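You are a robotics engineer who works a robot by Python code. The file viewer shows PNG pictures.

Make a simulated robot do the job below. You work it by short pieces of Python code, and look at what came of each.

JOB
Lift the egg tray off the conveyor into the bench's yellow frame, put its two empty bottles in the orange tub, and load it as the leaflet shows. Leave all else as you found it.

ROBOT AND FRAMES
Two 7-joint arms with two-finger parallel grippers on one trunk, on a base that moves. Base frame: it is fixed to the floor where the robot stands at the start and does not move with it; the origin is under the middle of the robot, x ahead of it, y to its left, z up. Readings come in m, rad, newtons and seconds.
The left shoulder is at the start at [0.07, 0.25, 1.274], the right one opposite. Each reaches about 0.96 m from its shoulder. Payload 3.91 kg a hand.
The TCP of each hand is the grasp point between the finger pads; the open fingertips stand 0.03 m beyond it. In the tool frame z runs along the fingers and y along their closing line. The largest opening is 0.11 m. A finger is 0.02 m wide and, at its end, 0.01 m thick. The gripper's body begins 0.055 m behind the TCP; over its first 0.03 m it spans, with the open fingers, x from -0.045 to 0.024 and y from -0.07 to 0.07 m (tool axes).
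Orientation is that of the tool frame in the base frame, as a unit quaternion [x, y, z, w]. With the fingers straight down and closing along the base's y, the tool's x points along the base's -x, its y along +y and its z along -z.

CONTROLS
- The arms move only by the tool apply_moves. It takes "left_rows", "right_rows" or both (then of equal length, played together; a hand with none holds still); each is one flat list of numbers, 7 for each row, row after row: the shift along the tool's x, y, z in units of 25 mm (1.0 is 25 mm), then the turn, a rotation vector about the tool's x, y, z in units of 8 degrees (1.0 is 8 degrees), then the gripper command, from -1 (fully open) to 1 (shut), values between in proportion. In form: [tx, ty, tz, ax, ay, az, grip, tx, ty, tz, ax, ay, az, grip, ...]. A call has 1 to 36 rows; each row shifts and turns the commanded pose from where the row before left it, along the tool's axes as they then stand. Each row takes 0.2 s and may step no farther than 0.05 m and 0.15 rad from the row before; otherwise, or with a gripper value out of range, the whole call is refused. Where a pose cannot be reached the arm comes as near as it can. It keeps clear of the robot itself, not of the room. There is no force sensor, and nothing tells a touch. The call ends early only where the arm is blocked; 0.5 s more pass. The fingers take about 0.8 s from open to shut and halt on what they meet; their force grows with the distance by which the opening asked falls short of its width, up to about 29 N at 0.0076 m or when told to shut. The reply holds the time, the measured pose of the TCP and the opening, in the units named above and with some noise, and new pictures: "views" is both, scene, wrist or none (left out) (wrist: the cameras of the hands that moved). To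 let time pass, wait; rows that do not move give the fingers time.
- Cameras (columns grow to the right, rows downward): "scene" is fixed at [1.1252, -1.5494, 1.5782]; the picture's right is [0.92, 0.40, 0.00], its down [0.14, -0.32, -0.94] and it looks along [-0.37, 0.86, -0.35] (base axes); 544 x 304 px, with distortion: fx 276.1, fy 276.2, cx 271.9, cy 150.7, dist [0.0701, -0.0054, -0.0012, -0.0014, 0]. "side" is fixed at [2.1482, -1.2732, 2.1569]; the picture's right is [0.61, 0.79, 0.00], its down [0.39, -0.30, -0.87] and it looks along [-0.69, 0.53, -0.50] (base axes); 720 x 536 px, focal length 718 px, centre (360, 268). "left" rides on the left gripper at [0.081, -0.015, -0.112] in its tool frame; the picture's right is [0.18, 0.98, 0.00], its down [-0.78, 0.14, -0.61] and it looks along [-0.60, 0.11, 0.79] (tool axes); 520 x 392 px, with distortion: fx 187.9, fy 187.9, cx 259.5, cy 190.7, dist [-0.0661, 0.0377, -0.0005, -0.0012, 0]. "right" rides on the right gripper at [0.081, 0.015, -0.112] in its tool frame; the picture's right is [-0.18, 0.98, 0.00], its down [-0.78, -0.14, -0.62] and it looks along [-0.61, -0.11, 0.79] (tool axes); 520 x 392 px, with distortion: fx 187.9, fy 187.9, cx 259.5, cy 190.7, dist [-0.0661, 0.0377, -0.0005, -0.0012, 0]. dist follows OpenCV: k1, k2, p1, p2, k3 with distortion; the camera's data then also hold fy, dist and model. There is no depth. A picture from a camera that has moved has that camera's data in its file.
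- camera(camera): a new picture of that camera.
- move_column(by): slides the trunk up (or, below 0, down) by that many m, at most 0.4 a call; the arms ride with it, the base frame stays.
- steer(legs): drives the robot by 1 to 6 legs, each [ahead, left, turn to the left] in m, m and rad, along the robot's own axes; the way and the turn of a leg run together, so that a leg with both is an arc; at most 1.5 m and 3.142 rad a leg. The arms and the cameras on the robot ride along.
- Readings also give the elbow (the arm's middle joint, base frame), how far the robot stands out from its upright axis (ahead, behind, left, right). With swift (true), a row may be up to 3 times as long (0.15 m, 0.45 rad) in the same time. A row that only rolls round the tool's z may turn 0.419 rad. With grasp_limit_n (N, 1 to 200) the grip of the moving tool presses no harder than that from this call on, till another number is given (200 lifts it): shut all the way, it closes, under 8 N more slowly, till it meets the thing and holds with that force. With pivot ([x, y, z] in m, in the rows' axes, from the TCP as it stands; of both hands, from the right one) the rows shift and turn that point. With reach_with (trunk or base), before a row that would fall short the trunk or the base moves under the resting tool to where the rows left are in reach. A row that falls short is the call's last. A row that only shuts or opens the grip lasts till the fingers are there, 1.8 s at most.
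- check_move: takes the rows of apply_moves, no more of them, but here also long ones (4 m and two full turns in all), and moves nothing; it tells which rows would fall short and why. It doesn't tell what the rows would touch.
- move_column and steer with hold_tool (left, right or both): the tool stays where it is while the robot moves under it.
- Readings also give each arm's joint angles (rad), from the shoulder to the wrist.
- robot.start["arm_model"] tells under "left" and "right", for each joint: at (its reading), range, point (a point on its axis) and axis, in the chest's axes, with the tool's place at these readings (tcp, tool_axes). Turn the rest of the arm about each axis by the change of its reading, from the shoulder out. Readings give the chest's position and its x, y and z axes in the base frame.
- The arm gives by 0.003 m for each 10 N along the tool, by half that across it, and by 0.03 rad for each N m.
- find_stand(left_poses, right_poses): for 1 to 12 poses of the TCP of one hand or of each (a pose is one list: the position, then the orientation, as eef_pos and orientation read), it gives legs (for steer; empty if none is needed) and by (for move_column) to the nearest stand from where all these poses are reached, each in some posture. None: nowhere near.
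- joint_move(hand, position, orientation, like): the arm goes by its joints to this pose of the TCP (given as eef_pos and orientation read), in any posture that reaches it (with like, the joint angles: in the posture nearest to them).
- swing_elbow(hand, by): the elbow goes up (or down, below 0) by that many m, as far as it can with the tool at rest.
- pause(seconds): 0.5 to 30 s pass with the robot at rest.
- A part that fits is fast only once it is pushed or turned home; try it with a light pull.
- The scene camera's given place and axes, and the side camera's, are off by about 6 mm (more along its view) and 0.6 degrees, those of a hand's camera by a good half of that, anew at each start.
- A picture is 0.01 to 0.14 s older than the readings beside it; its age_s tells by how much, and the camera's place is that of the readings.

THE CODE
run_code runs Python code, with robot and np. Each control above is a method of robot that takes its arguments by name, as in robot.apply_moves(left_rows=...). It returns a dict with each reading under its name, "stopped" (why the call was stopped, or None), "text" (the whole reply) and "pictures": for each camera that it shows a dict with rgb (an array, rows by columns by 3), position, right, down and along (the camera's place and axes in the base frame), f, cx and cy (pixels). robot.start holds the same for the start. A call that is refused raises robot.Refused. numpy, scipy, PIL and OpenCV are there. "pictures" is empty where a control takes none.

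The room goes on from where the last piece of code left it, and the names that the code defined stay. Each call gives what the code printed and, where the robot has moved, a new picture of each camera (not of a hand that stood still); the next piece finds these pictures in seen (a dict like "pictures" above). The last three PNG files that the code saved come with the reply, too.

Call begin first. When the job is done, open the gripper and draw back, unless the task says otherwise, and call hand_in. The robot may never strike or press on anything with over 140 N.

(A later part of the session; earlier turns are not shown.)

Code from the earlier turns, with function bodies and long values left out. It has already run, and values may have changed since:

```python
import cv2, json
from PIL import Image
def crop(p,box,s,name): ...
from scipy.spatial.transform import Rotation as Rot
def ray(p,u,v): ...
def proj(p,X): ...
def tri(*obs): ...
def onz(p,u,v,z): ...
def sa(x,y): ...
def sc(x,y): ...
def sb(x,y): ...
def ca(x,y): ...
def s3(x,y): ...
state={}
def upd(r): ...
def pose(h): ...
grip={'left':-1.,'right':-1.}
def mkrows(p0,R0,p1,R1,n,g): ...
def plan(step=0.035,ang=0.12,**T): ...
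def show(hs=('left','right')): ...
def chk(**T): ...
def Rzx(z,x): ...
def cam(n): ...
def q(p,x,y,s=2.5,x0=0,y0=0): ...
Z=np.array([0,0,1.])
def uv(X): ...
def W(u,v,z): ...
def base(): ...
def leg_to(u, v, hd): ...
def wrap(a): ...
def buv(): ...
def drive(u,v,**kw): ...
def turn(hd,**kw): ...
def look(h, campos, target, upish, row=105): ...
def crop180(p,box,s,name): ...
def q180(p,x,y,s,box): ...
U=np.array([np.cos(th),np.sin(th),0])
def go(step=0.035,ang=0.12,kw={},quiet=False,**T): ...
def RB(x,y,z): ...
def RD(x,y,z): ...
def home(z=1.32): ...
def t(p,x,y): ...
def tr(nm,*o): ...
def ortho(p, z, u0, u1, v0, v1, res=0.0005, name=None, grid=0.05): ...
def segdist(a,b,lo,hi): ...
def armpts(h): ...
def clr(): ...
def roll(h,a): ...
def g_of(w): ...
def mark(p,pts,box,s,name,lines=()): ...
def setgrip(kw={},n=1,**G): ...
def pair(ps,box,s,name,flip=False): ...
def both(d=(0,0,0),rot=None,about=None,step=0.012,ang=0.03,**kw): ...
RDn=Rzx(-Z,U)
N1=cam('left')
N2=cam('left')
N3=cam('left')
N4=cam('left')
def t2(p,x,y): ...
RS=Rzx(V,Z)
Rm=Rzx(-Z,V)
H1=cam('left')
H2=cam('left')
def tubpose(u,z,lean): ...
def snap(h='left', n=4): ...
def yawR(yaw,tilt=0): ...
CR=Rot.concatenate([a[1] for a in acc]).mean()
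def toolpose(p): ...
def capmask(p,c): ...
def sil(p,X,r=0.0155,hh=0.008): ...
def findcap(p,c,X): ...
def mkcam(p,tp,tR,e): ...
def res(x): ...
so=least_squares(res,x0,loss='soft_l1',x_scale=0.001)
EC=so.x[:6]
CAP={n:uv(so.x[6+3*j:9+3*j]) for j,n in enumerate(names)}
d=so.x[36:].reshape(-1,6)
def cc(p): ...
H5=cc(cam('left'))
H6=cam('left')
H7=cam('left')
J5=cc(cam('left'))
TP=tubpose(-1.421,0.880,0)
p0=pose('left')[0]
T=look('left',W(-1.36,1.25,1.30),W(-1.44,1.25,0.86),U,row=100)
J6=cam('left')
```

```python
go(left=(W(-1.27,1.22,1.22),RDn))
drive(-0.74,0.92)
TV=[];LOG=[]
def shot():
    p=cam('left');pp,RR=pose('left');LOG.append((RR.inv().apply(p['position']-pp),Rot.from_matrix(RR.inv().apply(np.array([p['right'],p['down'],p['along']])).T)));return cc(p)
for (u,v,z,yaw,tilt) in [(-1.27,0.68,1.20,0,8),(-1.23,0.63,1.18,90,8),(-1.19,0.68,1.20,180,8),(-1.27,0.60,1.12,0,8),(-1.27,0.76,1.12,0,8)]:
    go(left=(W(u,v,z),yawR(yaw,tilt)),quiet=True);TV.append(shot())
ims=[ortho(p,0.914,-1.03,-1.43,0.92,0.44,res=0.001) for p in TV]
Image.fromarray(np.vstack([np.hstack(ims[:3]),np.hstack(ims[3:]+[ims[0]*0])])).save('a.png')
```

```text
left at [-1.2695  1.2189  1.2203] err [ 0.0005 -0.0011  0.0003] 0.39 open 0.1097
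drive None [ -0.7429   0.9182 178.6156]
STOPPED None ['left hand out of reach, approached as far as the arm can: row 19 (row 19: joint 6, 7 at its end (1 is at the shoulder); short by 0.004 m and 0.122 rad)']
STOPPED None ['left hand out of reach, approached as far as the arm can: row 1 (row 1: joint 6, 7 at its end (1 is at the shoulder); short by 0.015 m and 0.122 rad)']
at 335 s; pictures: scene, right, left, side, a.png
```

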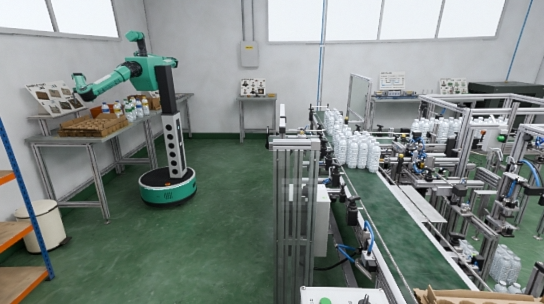

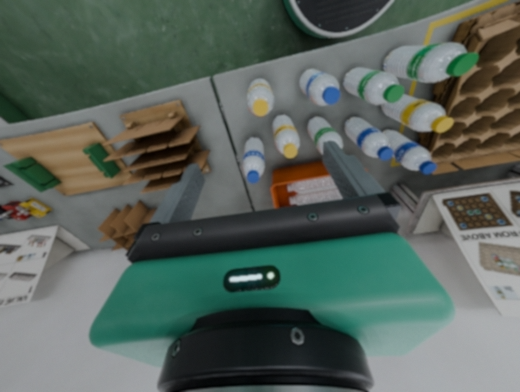

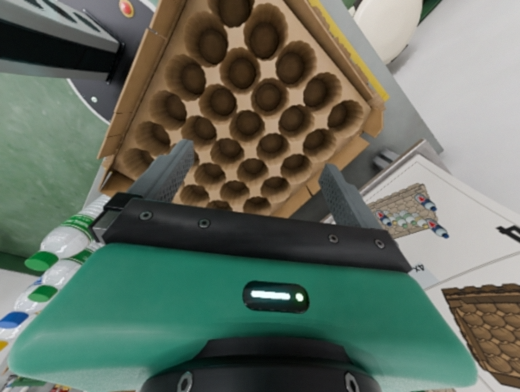

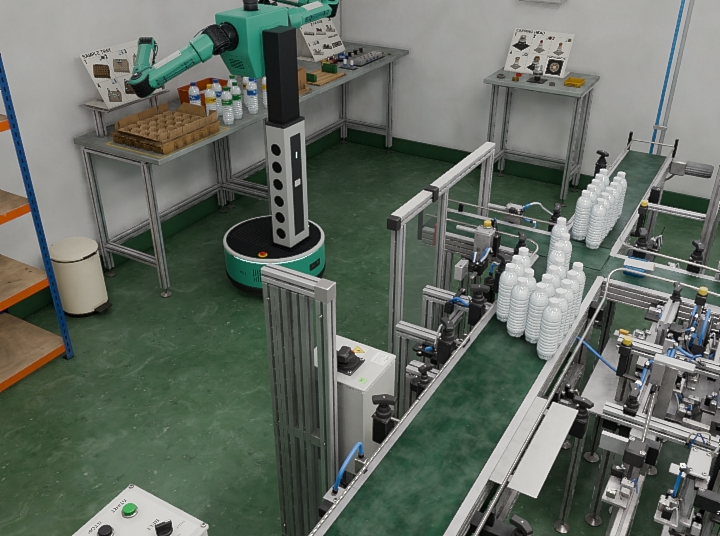

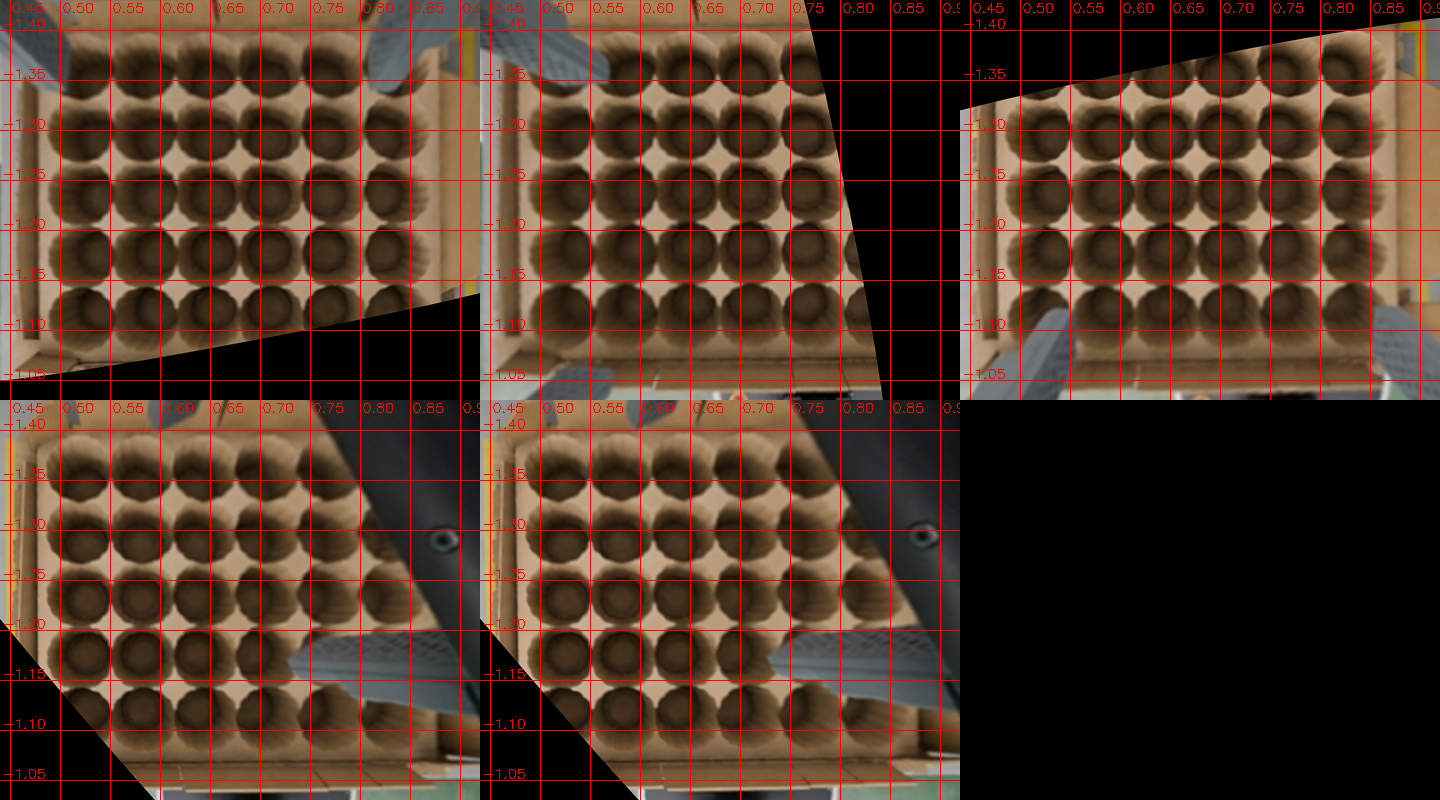

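```python
show(['left']);print(armpts('left'));print(state['text'])
print(uv(pose('left')[1].apply([1,0,0])),uv(pose('left')[1].apply([0,0,1])))
crop(seen['side'],(70,0,330,170),5,'a.png')
```

```text
left [-1.3869, 0.1293, 1.1457] [0.941, -0.332, 0.059, 0.022] open 0.1097 elb [-1.0934, -0.0254, 1.2319] q [0.81, 0.895, -0.801, 2.042, -1.946, 2.0, 3.021]
base [-1.0257, 0.5857, -2.794] chest [-1.0325, 0.5838, 1.4007] out [0.562, 0.29, 0.638, 0.725] t 335.2
(array([-0.8212,  0.6706,  1.4007]), array([-1.0279,  0.3735,  1.2319]), array([-1.2567,  0.6452,  1.3342]))
t: 335.2
left_eef_pos: [-1.3869, 0.1293, 1.1457]
left_orientation: [0.941, -0.332, 0.059, 0.022]
left_opening: 0.1097
left_joint angles: [0.81, 0.895, -0.801, 2.042, -1.946, 2.0, 3.021]
left_elbow: [-1.0934, -0.0254, 1.2319]
left hand out of reach, approached as far as the arm can: row 1 (row 1: joint 6, 7 at its end (1 is at the shoulder); short by 0.015 m and 0.122 rad)
right_eef_pos: [-1.4968, 0.8923, 1.3203]
right_orientation: [0.985, 0.173, 0.001, 0.0]
right_opening: 0.1094
right_joint angles: [1.314, 1.712, -0.967, 2.311, -1.304, 1.803, -2.501]
right_elbow: [-1.2792, 1.184, 1.4224]
left joints allow a turn about the tool's z of: [6.109, 0.0]
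trunk travel left (down, up): [-0.837, 0.103]
robot x, y, heading: [-1.0257, 0.5857, -2.794]
stands out: [0.562, 0.29, 0.638, 0.725]
chest position: [-1.0325, 0.5838, 1.4007]
chest axes: [[-0.9401, -0.3409, -0.0024], [0.3409, -0.9401, 0.0005], [-0.0024, -0.0003, 1.0]]
[ 0.4936 -0.8605  0.1257] [ 0.0606 -0.1101 -0.9921]
at 335 s; pictures: a.png
```

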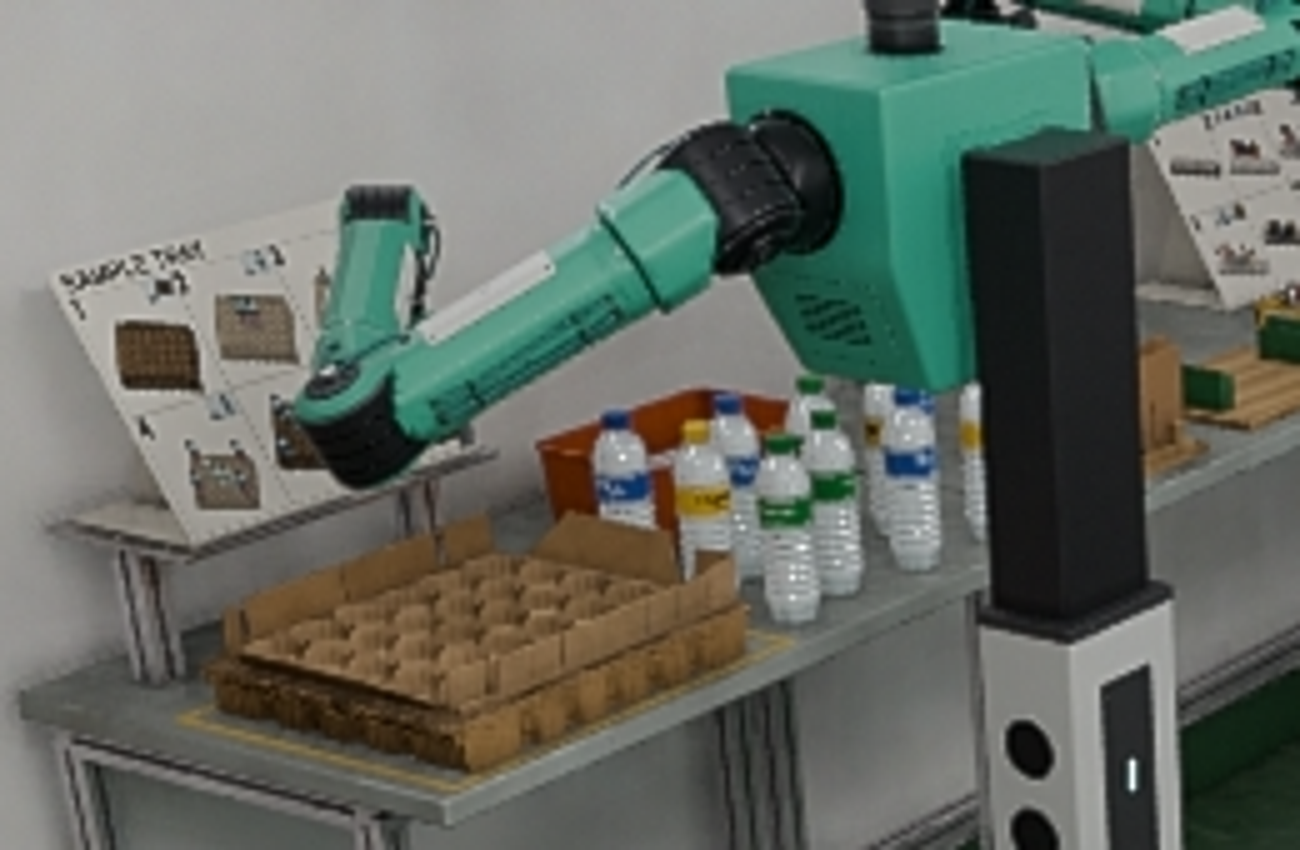

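```python
go(left=(W(-1.24,0.66,1.18),yawR(220)))
upd(robot.swing_elbow(hand='left',by=0.15))
go(left=(W(-1.24,0.66,1.18),yawR(110)));go(left=(W(-1.27,0.66,1.18),yawR(0)));show(['left'])
def stars(p,z,c0=(-1.237,0.679),pitch=0.0635):
    out={}
    im=ortho(p,z,-1.03,-1.43,0.92,0.44,res=0.0005,grid=None).astype(np.float32)
    gimg=im.mean(2);sat=(im[...,0]-im[...,2])/(im[...,0]+1)
    for i in range(4):
        for j in range(5):
            u=c0[0]-(i-1.5)*pitch;v=c0[1]+(j-2)*pitch
            y=(u+1.43)/0.0005;x=(v-0.44)/0.0005;ok=True
            for it in range(4):
                w=cv2.getRectSubPix(gimg,(61,61),(x,y));s=cv2.getRectSubPix(sat,(61,61),(x,y))
                if w.min()<8 or s.min()<0.12: ok=False;break
                m=np.clip((w-(0.72*w.max()))/(0.12*w.max()),0,1);yy,xx=np.mgrid[-30:31,-30:31]
                x+=(m*xx).sum()/m.sum();y+=(m*yy).sum()/m.sum()
            if ok: out[(i,j)]=(y*0.0005-1.43,x*0.0005+0.44)
    return out
def gridfit(st):
    A=[];b=[]
    for (i,j),(u,v) in st.items():
        a,c=-(i-1.5),(j-2)
        A+=[[1,0,a,0,-c],[0,1,0,c,a]];b+=[u,v]
    x,*_=np.linalg.lstsq(np.array(A,float),np.array(b),rcond=None);r=np.array(A)@x-b
    return x,r.std(),len(st)
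for z in (0.908,0.914,0.920):
    print(z)
    for p in TV[:4]+[cc(N2),cc(N3),cc(N4)]:
        print('  ',*gridfit(stars(p,z)),uv(p['position']))
```

```text
left at [-1.2396  0.6605  1.1815] err [0.0004 0.0005 0.0015] 0.26 open 0.1097
left at [-1.2406  0.6606  1.1798] err [-0.0006  0.0006 -0.0002] 0.25 open 0.1097
left at [-1.269   0.6594  1.1775] err [ 0.001  -0.0006 -0.0025] 0.62 open 0.1097
left [-1.4218, 0.1534, 1.1775] [0.983, 0.184, 0.005, -0.002] open 0.1097 elb [-1.1214, -0.054, 1.4439] q [1.803, 0.967, -1.934, 2.009, -1.517, 1.361, -2.105]
base [-1.0257, 0.5857, -2.794] chest [-1.0305, 0.5845, 1.3959] out [0.574, 0.29, 0.648, 0.725] t 347.2
0.908
   [-1.2378  0.6779  0.0635  0.0638  0.0005] 0.0005556479900472433 19 [-1.2123  0.6959  1.3191]
   [-1.2394  0.6777  0.0634  0.0637  0.0006] 0.0006004740064020401 16 [-1.2433  0.6899  1.2962]
   [-1.2378  0.6758  0.0633  0.0635  0.0008] 0.0004830176697336862 19 [-1.2485  0.6649  1.3161]
   [-1.2358  0.6762  0.0628  0.0631  0.0003] 0.0007265205031665108 16 [-1.2014  0.5785  1.263 ]
   [-1.2353  0.6781  0.0639  0.064   0.0005] 0.00013581822880716108 14 [-1.3352  0.7192  1.4122]
   [-1.2368  0.6789  0.0635  0.0639  0.0005] 0.00019048261144439607 13 [-1.1616  0.8006  1.4182]
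   [-1.2362  0.6782  0.0634  0.0636  0.0004] 0.00017476335277943886 12 [-1.1644  1.1015  1.4176]
0.914
   [-1.2374  0.6781  0.0626  0.0628  0.0005] 0.0005431874846996031 19 [-1.2123  0.6959  1.3191]
   [-1.2394  0.6779  0.0625  0.0627  0.0006] 0.0005931622035929098 16 [-1.2433  0.6899  1.2962]
   [-1.2379  0.6756  0.0624  0.0626  0.0008] 0.00046776384397330655 19 [-1.2485  0.6649  1.3161]
   [-1.2352  0.6746  0.0618  0.0621  0.0003] 0.0006995900330297375 16 [-1.2014  0.5785  1.263 ]
   [-1.2365  0.6786  0.0631  0.0632  0.0005] 0.00013428892605660224 14 [-1.3352  0.7192  1.4122]
   [-1.2359  0.6803  0.0628  0.0631  0.0005] 0.00019013491688892506 13 [-1.1616  0.8006  1.4182]
   [-1.2354  0.6831  0.0627  0.0629  0.0004] 0.0001665230515095185 12 [-1.1644  1.1015  1.4176]
0.92
   [-1.2371  0.6784  0.0616  0.0619  0.0005] 0.0005339194156928325 19 [-1.2123  0.6959  1.3191]
   [-1.2395  0.678   0.0614  0.0616  0.0006] 0.000562665877139815 15 [-1.2433  0.6899  1.2962]
   [-1.2381  0.6755  0.0615  0.0617  0.0007] 0.00045415406541829813 19 [-1.2485  0.6649  1.3161]
   [-1.2347  0.6729  0.0607  0.061   0.0004] 0.0006769039098041707 15 [-1.2014  0.5785  1.263 ]
   [-1.2377  0.6791  0.0623  0.0625  0.0005] 0.0001323062762189412 14 [-1.3352  0.7192  1.4122]
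   [-1.235   0.6817  0.062   0.0624  0.0005] 0.0001897271116773699 13 [-1.1616  0.8006  1.4182]
   [-1.2345  0.688   0.0619  0.0622  0.0004] 0.0001607335338419488 12 [-1.1644  1.1015  1.4176]
at 347 s; pictures: scene, left, side
```

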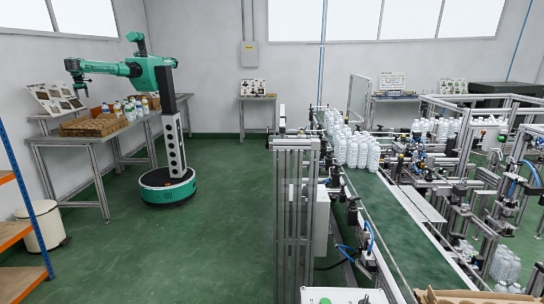

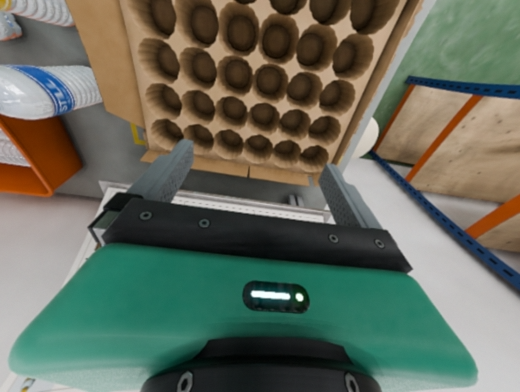

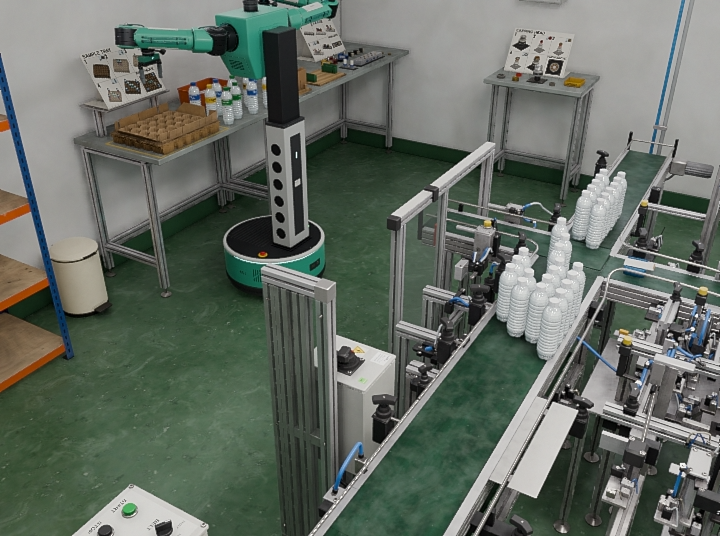

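```python
print(np.array([l[0] for l in LOG])*1000,np.degrees([(CR.inv()*l[1]).as_rotvec() for l in LOG]))
def cup(r,c):
    a,k=-(r-2),(c-2.5);return np.array([-1.2372+a*0.0638-k*0.0005,0.6774+k*0.0638+a*0.0005])
RY=yawR(90)
upd(robot.move_column(by=0.08))
go(left=(W(-1.20,0.75,1.24),RY))
drive(-0.66,1.08)
def capfix(nm,p):
    X=W(*CAP[nm]);f=findcap(p,nm[0],X)
    if f is None: print('cap not found');return None
    return uv(onz(p,*f[0],1.045))
def above(nm):
    c=CAP[nm];grip['left']=g_of(0.055)
    go(left=(W(c[0],c[1],1.22),RY),quiet=True)
    go(left=(W(c[0],c[1],1.115),RY),step=0.025)
    p=shot();m=capfix(nm,p);print(nm,c,'seen',m);return p
K1=above('G1');mark(K1,[W(*CAP['G1'])+Z*0.008],(130,0,400,230),4,'a.png');show(['left'])
```

```text
[[  80.8084  -14.5734 -112.2565]
 [  81.1367  -14.5237 -112.4793]
 [  79.6676  -17.0718 -112.8814]
 [  80.8204  -15.89   -111.431 ]
 [  81.5792  -16.4563 -112.4754]] [[0.0445 0.184  0.0059]
 [0.0244 0.2298 0.0513]
 [0.0353 0.1873 0.1621]
 [0.1348 0.2295 0.1584]
 [0.1035 0.1934 0.0313]]
left at [-1.1992  0.751   1.2402] err [0.0008 0.001  0.0002] 0.17 open 0.1097
drive None [ -0.6669   1.0816 178.3291]
left at [-1.0902  1.0149  1.1154] err [-0.0008  0.0007  0.0004] 0.42 open 0.0542
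G1 [-1.0894  1.0142  1.0449] seen [-1.0886  1.0119  1.045 ]
left [-1.3844, 0.5496, 1.1154] [0.563, 0.827, 0.003, -0.001] open 0.0542 elb [-1.2747, 0.2243, 1.4541] q [1.553, 0.473, -2.028, 2.079, -1.826, 1.171, 0.119]
base [-1.0142, 0.7653, -2.797] chest [-1.0133, 0.7651, 1.4694] out [0.51, 0.29, 0.494, 0.727] t 357.4
at 357 s; pictures: scene, right, left, side, a.png
```

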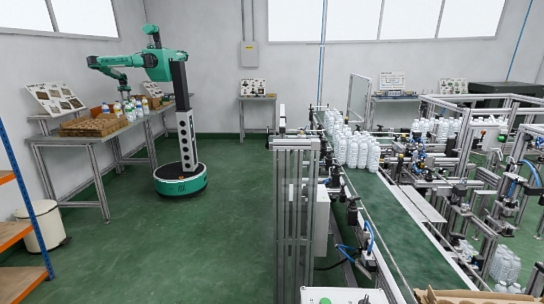

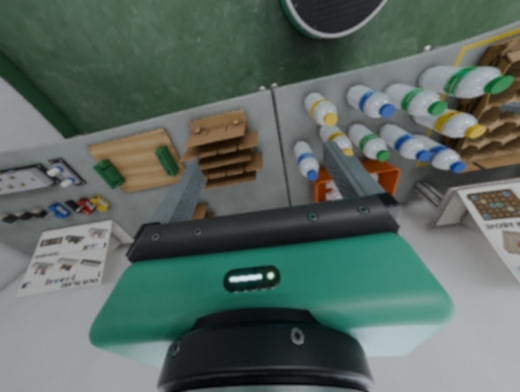

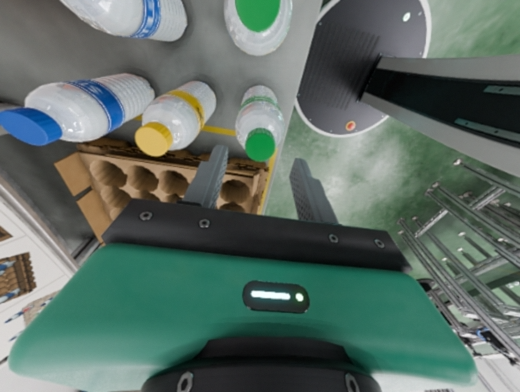

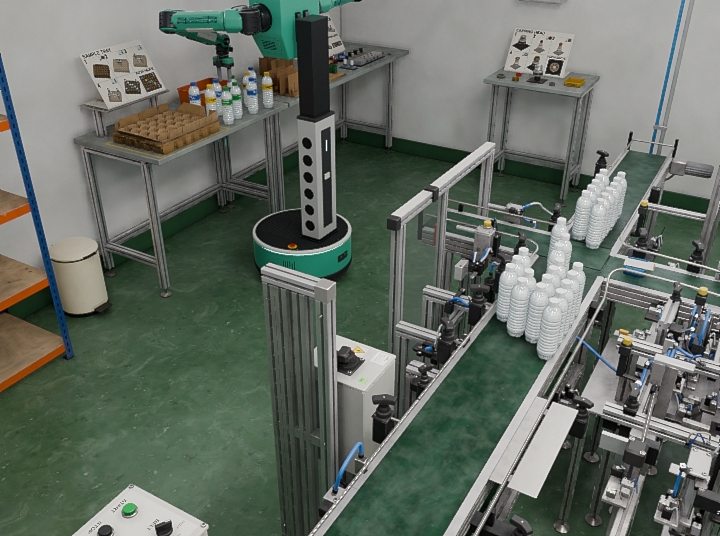

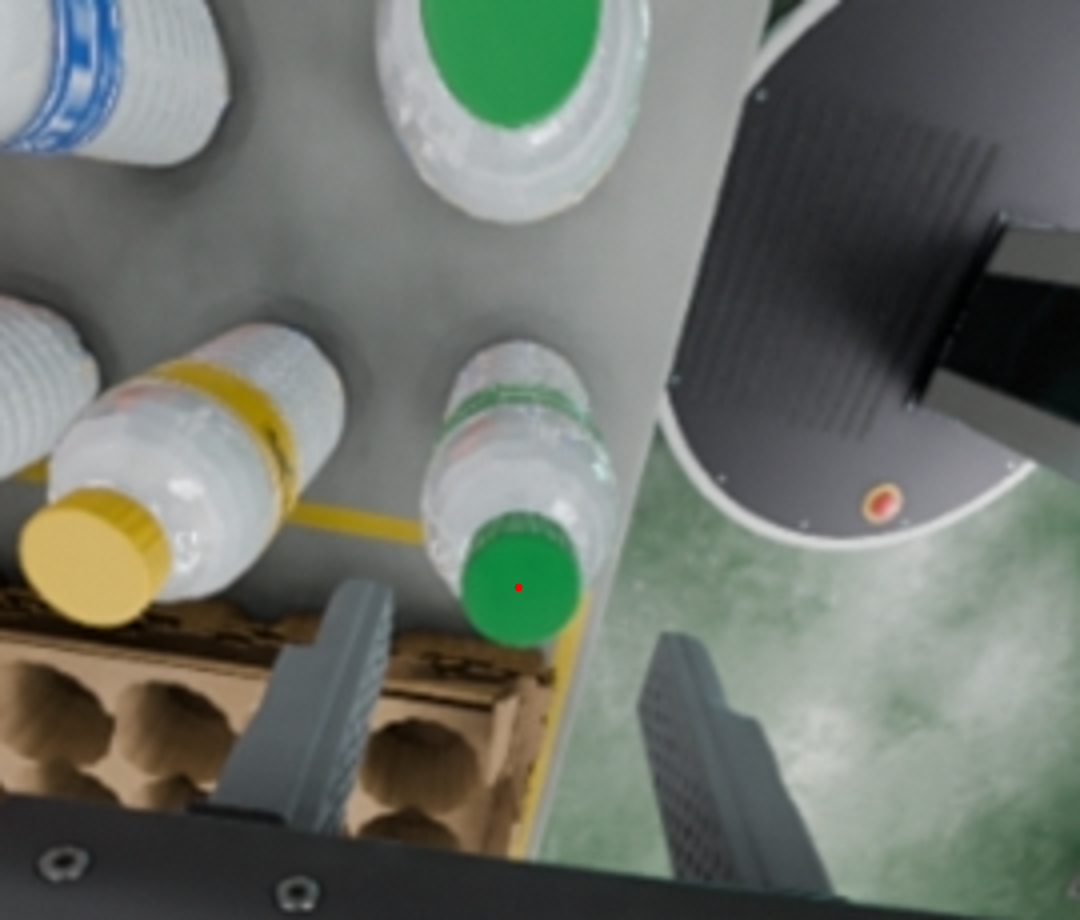

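```python
ZG=1.064
c=CAP['G1']
go(left=(W(c[0],c[1]-0.001,ZG),RY),step=0.012)
K2=shot();print(capfix('G1',K2))
setgrip(left=g_of(0.036))
setgrip(left=1.,n=3,kw=dict(grasp_limit_n=200))
K3=shot();p0,R0=pose('left')
def lift(dz,step=0.012):
    # straight along the tool axis, with no re-aiming
    n=int(np.ceil(abs(dz)/step));r=upd(robot.apply_moves(left_rows=[0,0,-dz/n/0.025,0,0,0,grip['left']]*n));print('lift',uv(pose('left')[0]),state['left_opening'],r['stopped']);return r
lift(0.03,0.006)
K4=shot();pair([K2,K3,K4],(190,60,330,220),3.4,'a.png')
```

```text
left at [-1.0892  1.0137  1.0633] err [ 0.0002  0.0005 -0.0007] 0.4 open 0.0542
[-1.0887  1.0133  1.045 ]
left open 0.036 [-1.0897  1.0131  1.0619]
left open 0.0297 [-1.0898  1.0132  1.0621]
lift [-1.09    1.0153  1.0917] 0.0297 None
at 362 s; pictures: scene, left, side, a.png
```

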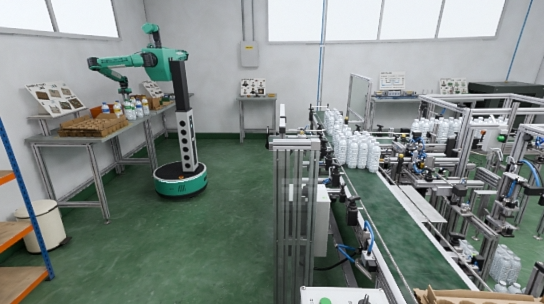

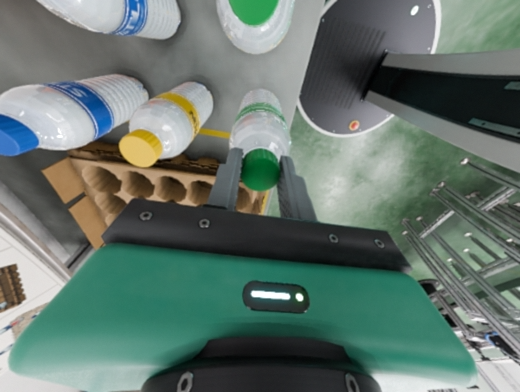

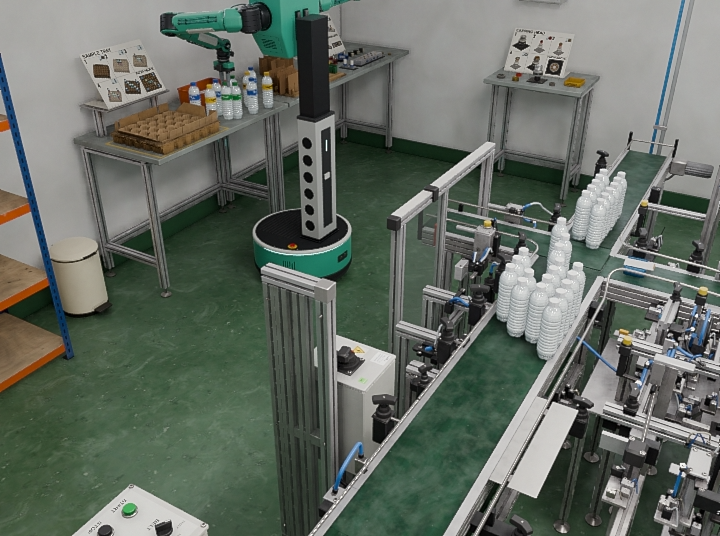

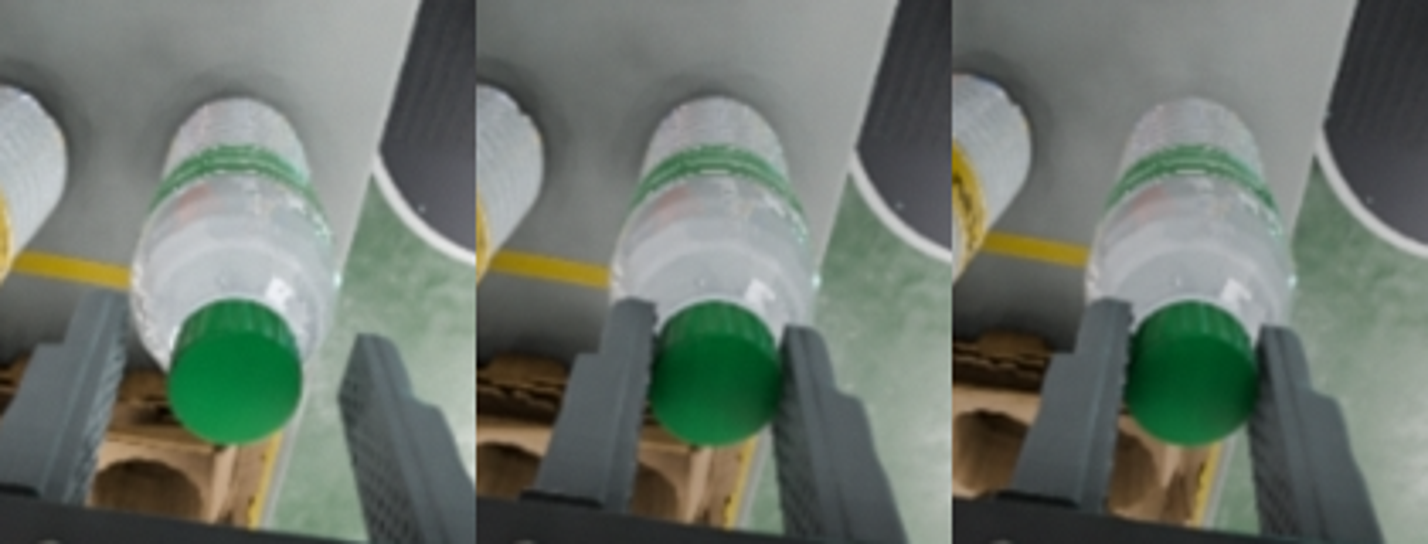

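```python
def camR(p): return np.array([p['right'],p['down'],p['along']]).T
def tocam(p,X): return camR(p).T@(X-p['position'])
def fromcam(p,x): return p['position']+camR(p)@x
ZB=0.836
def remember(p,c):
    return dict(base=tocam(p,W(c[0],c[1],ZB)),cap=tocam(p,W(c[0],c[1],1.045)),z=pose('left')[0][2])
held=remember(K3,[-1.089,1.0135]);held['z']=p0[2]
def stars2(p,z=0.907):
    out=[]
    im=ortho(p,z,-1.03,-1.43,0.92,0.44,res=0.0005,grid=None).astype(np.float32)
    gimg=im.mean(2);sat=(im[...,0]-im[...,2])/(im[...,0]+1);hue=(im[...,1]-im[...,2])/(im[...,0]-im[...,2]+1)
    for i in range(4):
        for j in range(5):
            u,v=cup(i+.5,j+.5);y=(u+1.43)/0.0005;x=(v-0.44)/0.0005;ok=True
            for it in range(4):
                w=cv2.getRectSubPix(gimg,(57,57),(x,y));s=cv2.getRectSubPix(sat,(57,57),(x,y))
                if w.min()<8 or s.min()<0.14: ok=False;break
                m=np.clip((w-(0.72*w.max()))/(0.12*w.max()),0,1);yy,xx=np.mgrid[-28:29,-28:29]
                x+=(m*xx).sum()/m.sum();y+=(m*yy).sum()/m.sum()
            if ok: out.append((u,v,y*0.0005-1.43-u,x*0.0005+0.44-v))
    return np.array(out)
def align(rc,name=None):
    p=shot();b=uv(fromcam(p,held['base']));cp=uv(fromcam(p,held['cap']));st=stars2(p);c=cup(*rc)
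    off=np.zeros(2)
    if len(st):
        k=np.argsort(np.hypot(st[:,0]-c[0],st[:,1]-c[1]))[:6];off=np.median(st[k,2:],0);print('stars',len(st),'off',off.round(4),'sd',st[k,2:].std(0).round(4))
    print('base',b,'cap',cp,'cup',c.round(4),'base-cup',(b[:2]-c-off).round(4))
    if name:
        a=np.linspace(0,2*np.pi,25)
        ring=[W(c[0]+off[0]+0.032*np.cos(x),c[1]+off[1]+0.032*np.sin(x),0.907) for x in a]
        mark(p,[],(190,50,330,200),6,name,[(ring[i],ring[i+1]) for i in range(24)])
    return p,c+off-b[:2]
def hover(rc):
    c=cup(*rc);pp=uv(pose('left')[0])
    go(left=(W(pp[0],pp[1],1.33),RY),step=0.02,quiet=True)
    go(left=(W(c[0],c[1],1.33),RY),step=0.02)
    go(left=(W(c[0],c[1],held['z']+0.907+0.015-ZB),RY),step=0.015)
hover((2,2));K5,dd=align((2,2),'a.png');crop(cam('side'),(90,50,280,170),6,'b.png')
```

```text
left at [-1.2352  0.6447  1.333 ] err [ 0.0018 -0.0008  0.003 ] 0.17 open 0.0296
left at [-1.238   0.6455  1.1464] err [-0.001  -0.     -0.0017] 0.17 open 0.0296
code60:11: RuntimeWarning: divide by zero encountered in divide
  gimg=im.mean(2);sat=(im[...,0]-im[...,2])/(im[...,0]+1);hue=(im[...,1]-im[...,2])/(im[...,0]-im[...,2]+1)
code60:11: RuntimeWarning: invalid value encountered in divide
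  gimg=im.mean(2);sat=(im[...,0]-im[...,2])/(im[...,0]+1);hue=(im[...,1]-im[...,2])/(im[...,0]-im[...,2]+1)
stars 9 off [-0.0016 -0.0002] sd [0.0004 0.0006]
base [-1.238   0.6468  0.9213] cap [-1.2379  0.6455  1.1303] cup [-1.237   0.6455] base-cup [0.0006 0.0015]
at 373 s; pictures: scene, left, side, a.png, b.png
```

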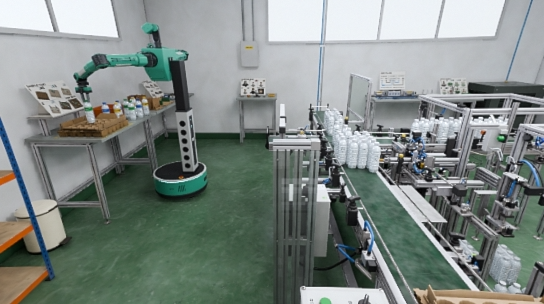

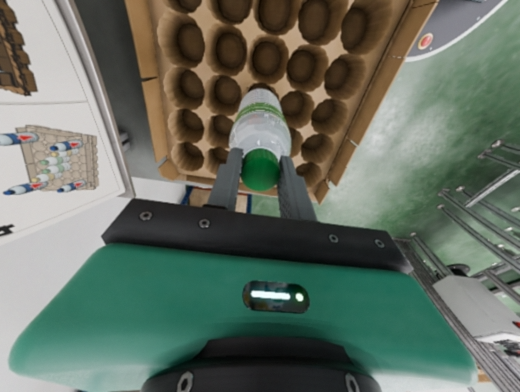

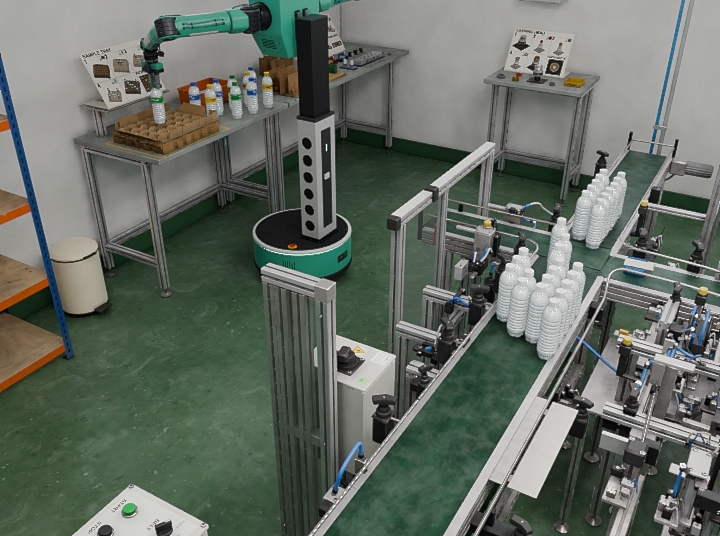

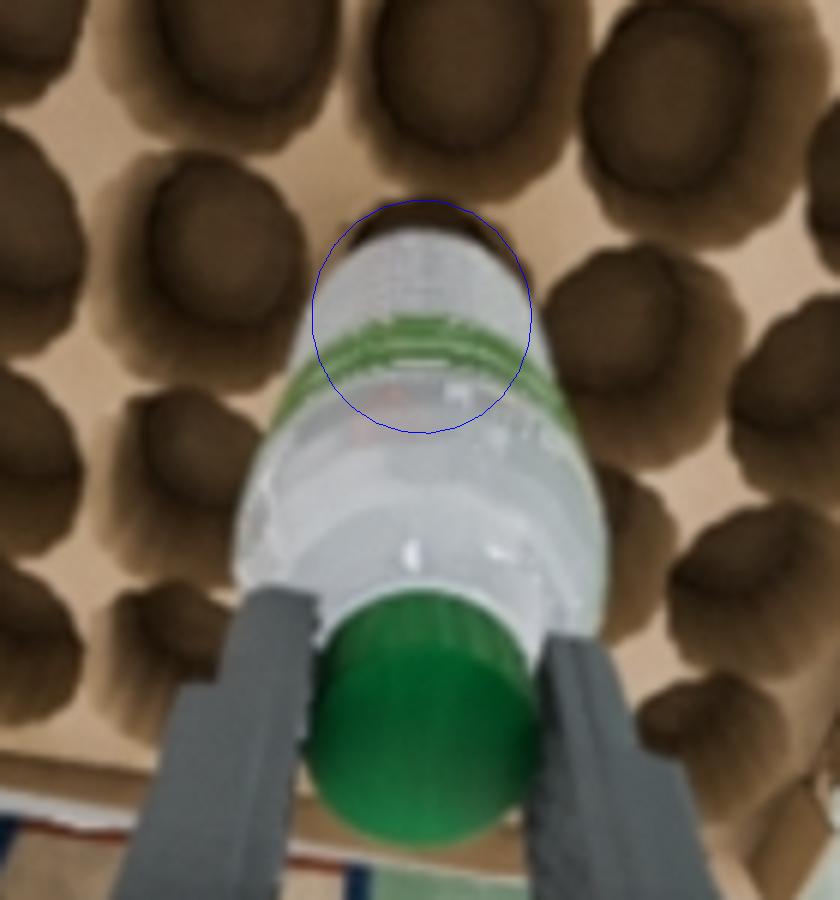

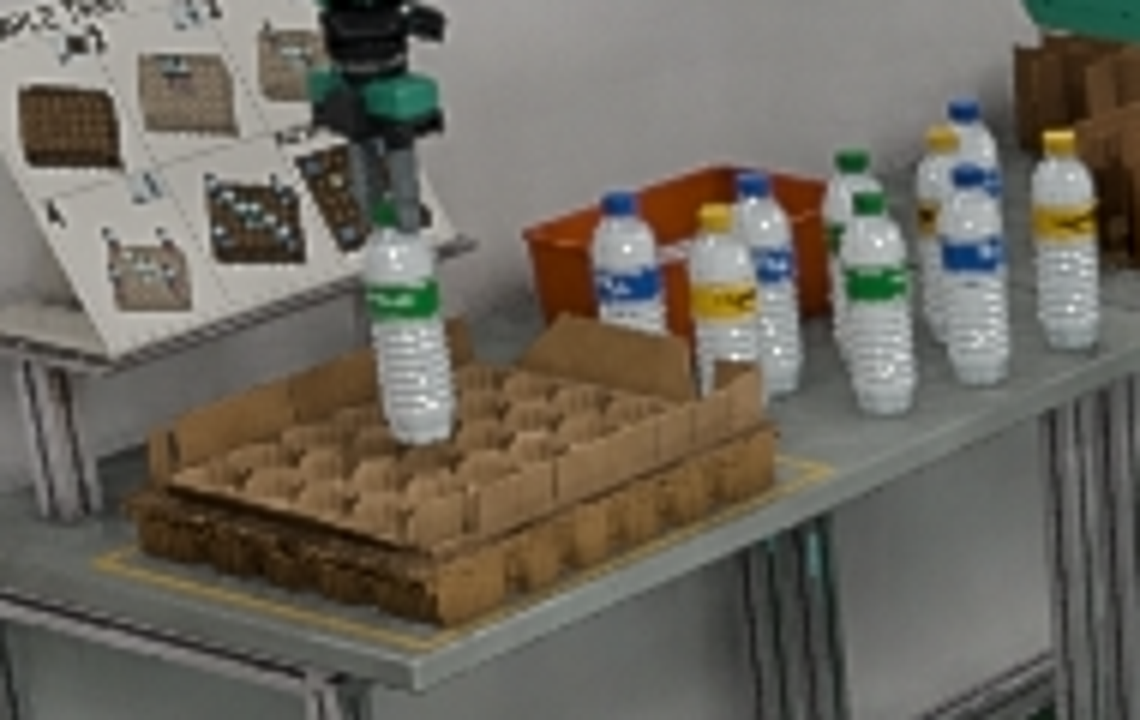

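```python
import warnings;warnings.filterwarnings('ignore')
def shift(d,step=0.006):
    d=np.array(d,float);n=max(1,int(np.ceil(np.linalg.norm(d)/step)));R=pose('left')[1]
    r=upd(robot.apply_moves(left_rows=(list(map(float,R.inv().apply(d)/n/0.025))+[0,0,0,grip['left']])*n))
    if r['stopped'] or 'out of reach' in r['text']: print('STOP',r['stopped'],r['text'])
    return r
def cappix(p,c):
    m=capmask(p,c).astype(np.uint8);m[:140]=0;m[200:]=0;m[:,:236]=0;m[:,286:]=0
    M=cv2.moments(m);return np.array([M['m10'],M['m01']])/M['m00']
def insert(dd,col,zend):
    shift(W(dd[0],dd[1],0));z=np.mean([pose('left')[0][2]]);c0=cappix(shot(),col)
    for zt in [held['z']+0.060,held['z']+0.035,held['z']+0.016,zend]:
        shift(Z*(zt-z));z=zt;p=shot();lag=pose('left')[0][2]-z;dc=cappix(p,col)-c0
        print('z',round(z,4),'at',uv(pose('left')[0]),'lag',round(lag,4),'cap px',dc.round(2),state['left_opening'])
        if lag>0.004 or np.abs(dc).max()>1.2: print('resistance');break
    return z,p
zc,K6=insert(dd,'G',held['z']+0.008)
mark(K6,[],(190,50,330,200),6,'a.png')
```

```text
z 1.1221 at [-1.2394  0.6448  1.1215] lag -0.0006 cap px [-0.03  0.01] 0.0296
z 1.0971 at [-1.2395  0.6451  1.0976] lag 0.0005 cap px [0.01 0.02] 0.0296
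z 1.0781 at [-1.2383  0.6441  1.0776] lag -0.0005 cap px [-0.05  0.2 ] 0.0296
z 1.0701 at [-1.2383  0.6429  1.0719] lag 0.0018 cap px [0.01 0.22] 0.0296
at 378 s; pictures: scene, left, side, a.png
```

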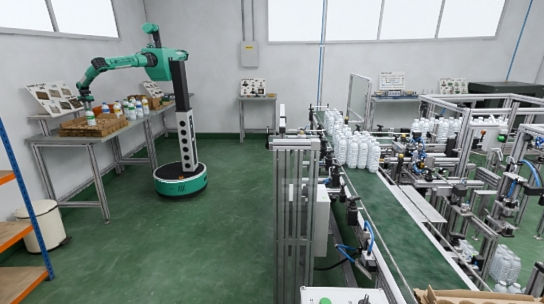

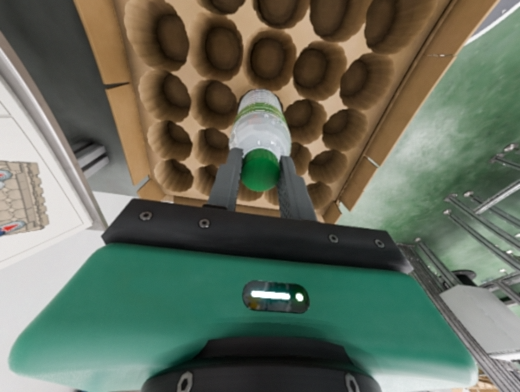

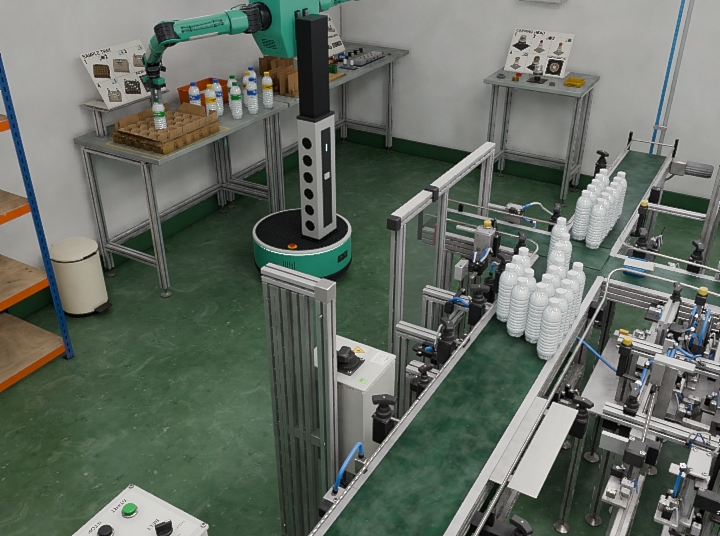

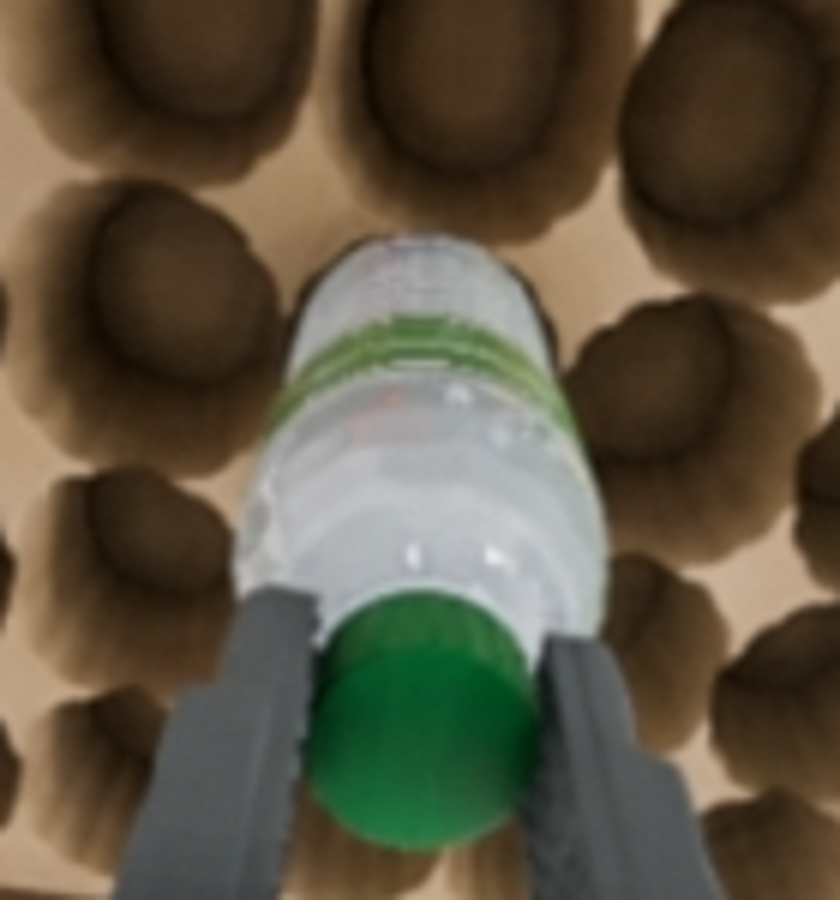

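```python
shift(-Z*0.002);print('lag',pose('left')[0][2]-(zc-0.002))
def release(col):
    a=shot()
    setgrip(left=g_of(0.033),n=2);setgrip(left=g_of(0.05),n=2)
    b=shot();print('cap px move',(cappix(b,col)-cappix(a,col)).round(2))
    shift(Z*0.05,0.01)
    return a,b,shot()
a,b,c_=release('G');pair([a,b,c_],(190,60,330,220),3.4,'a.png')
go(left=(W(-1.237,0.56,1.14),RY));d_=shot()
def cap3(ps,col,X):
    o=[]
    for p in ps:
        f=findcap(p,col,X)
        if f is not None: o.append((p,*f[0]))
    X,e=tri(*o);return uv(X),e
print(cap3([b,c_,d_],'G',W(*cup(2,2),1.053)))
```

```text
lag 0.0009999999999998899
left open 0.0324 [-1.239   0.6454  1.0676]
left open 0.0495 [-1.2393  0.6456  1.0677]
cap px move [ 0.58 -0.9 ]
left at [-1.2363  0.5599  1.1386] err [ 0.0007 -0.0001 -0.0014] 0.26 open 0.0495
(array([-1.2382,  0.644 ,  1.05  ]), [0.0001, 0.0001])
at 383 s; pictures: scene, left, side, a.png
```

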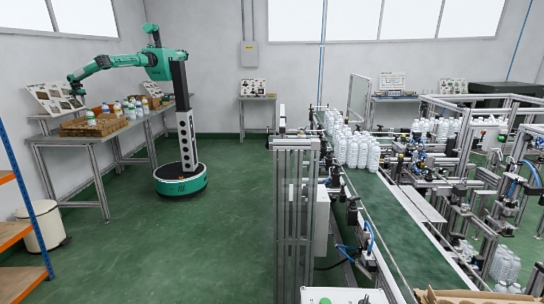

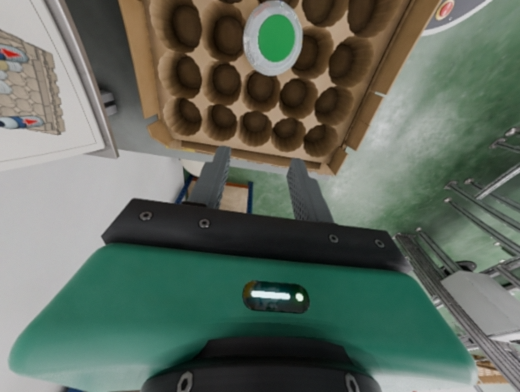

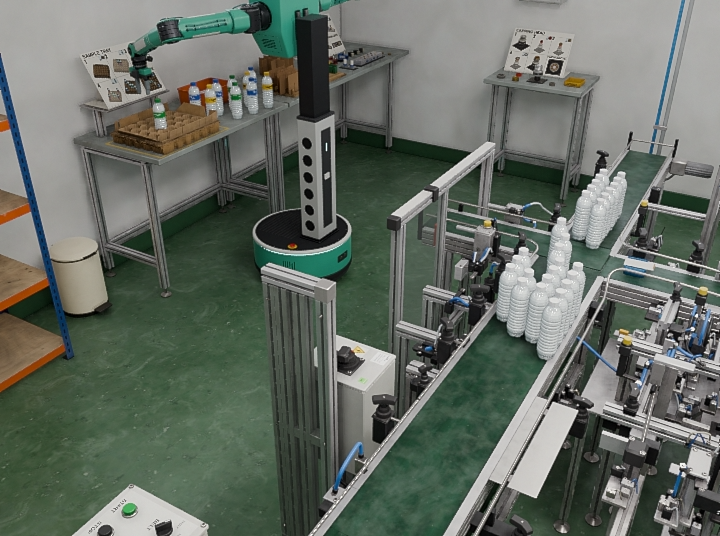

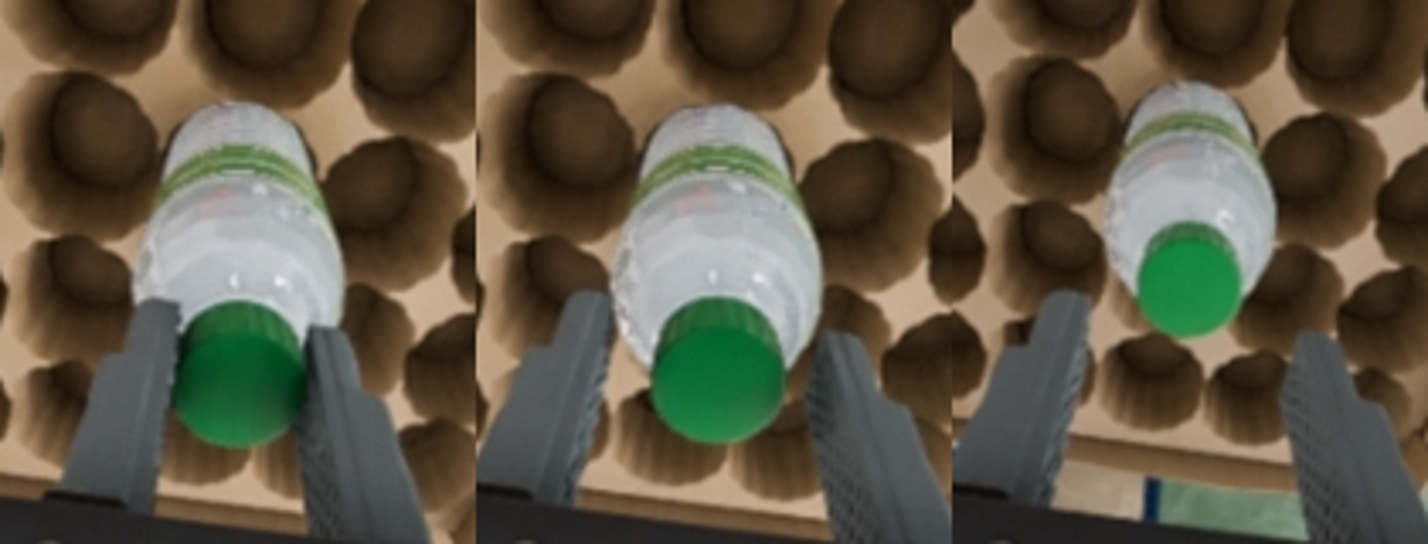

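```python
def pick(nm):
    global held
    pp=uv(pose('left')[0])
    if pp[2]<1.16: go(left=(W(pp[0],pp[1],1.17),RY),quiet=True)
    p=above(nm);m=capfix(nm,p);c=CAP[nm][:2]
    assert m is not None and np.linalg.norm(m[:2]-c)<0.006
    c=(c+m[:2])/2
    go(left=(W(c[0],c[1],ZG),RY),step=0.012)
    a=shot();m=capfix(nm,a);print('seen',m)
    if m is not None: c=(c+m[:2])/2
    setgrip(left=g_of(0.036));setgrip(left=1.,n=3)
    b=shot();held=remember(b,c)
    assert 0.026<state['left_opening']<0.033
    lift(0.03,0.006);d=shot();print('slip px',(cappix(d,nm[0])-cappix(b,nm[0])).round(2))
    pair([a,b,d],(190,60,330,220),3.4,'p.png')
    assert np.abs(cappix(d,nm[0])-cappix(b,nm[0])).max()<1.5
pick('G2');hover((2,3));K5,dd=align((2,3),'a.png');crop(cam('side'),(90,50,280,170),6,'b.png')
```

```text
left at [-1.1107  1.1173  1.116 ] err [-0.0003  0.0013  0.001 ] 0.26 open 0.0547
G2 [-1.1104  1.116   1.0452] seen [-1.1112  1.1148  1.045 ]
left at [-1.1122  1.1143  1.0631] err [-0.0014 -0.0011 -0.0009] 0.37 open 0.0547
seen [-1.1094  1.1163  1.045 ]
left open 0.0355 [-1.1121  1.1145  1.0634]
left open 0.0299 [-1.1121  1.1147  1.0635]
lift [-1.1118  1.1156  1.0954] 0.0299 None
slip px [-0.16 -0.21]
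left at [-1.2356  0.7097  1.3316] err [0.0019 0.0004 0.0016] 0.37 open 0.0299
left at [-1.2386  0.7094  1.1474] err [-0.0012  0.0001 -0.0021] 0.16 open 0.0299
stars 10 off [-0.0018  0.0001] sd [0.0005 0.0003]
base [-1.2381  0.7104  0.9188] cap [-1.2382  0.7115  1.1278] cup [-1.2375  0.7093] base-cup [0.0012 0.001 ]
at 406 s; pictures: scene, left, side, p.png, a.png, b.png
```

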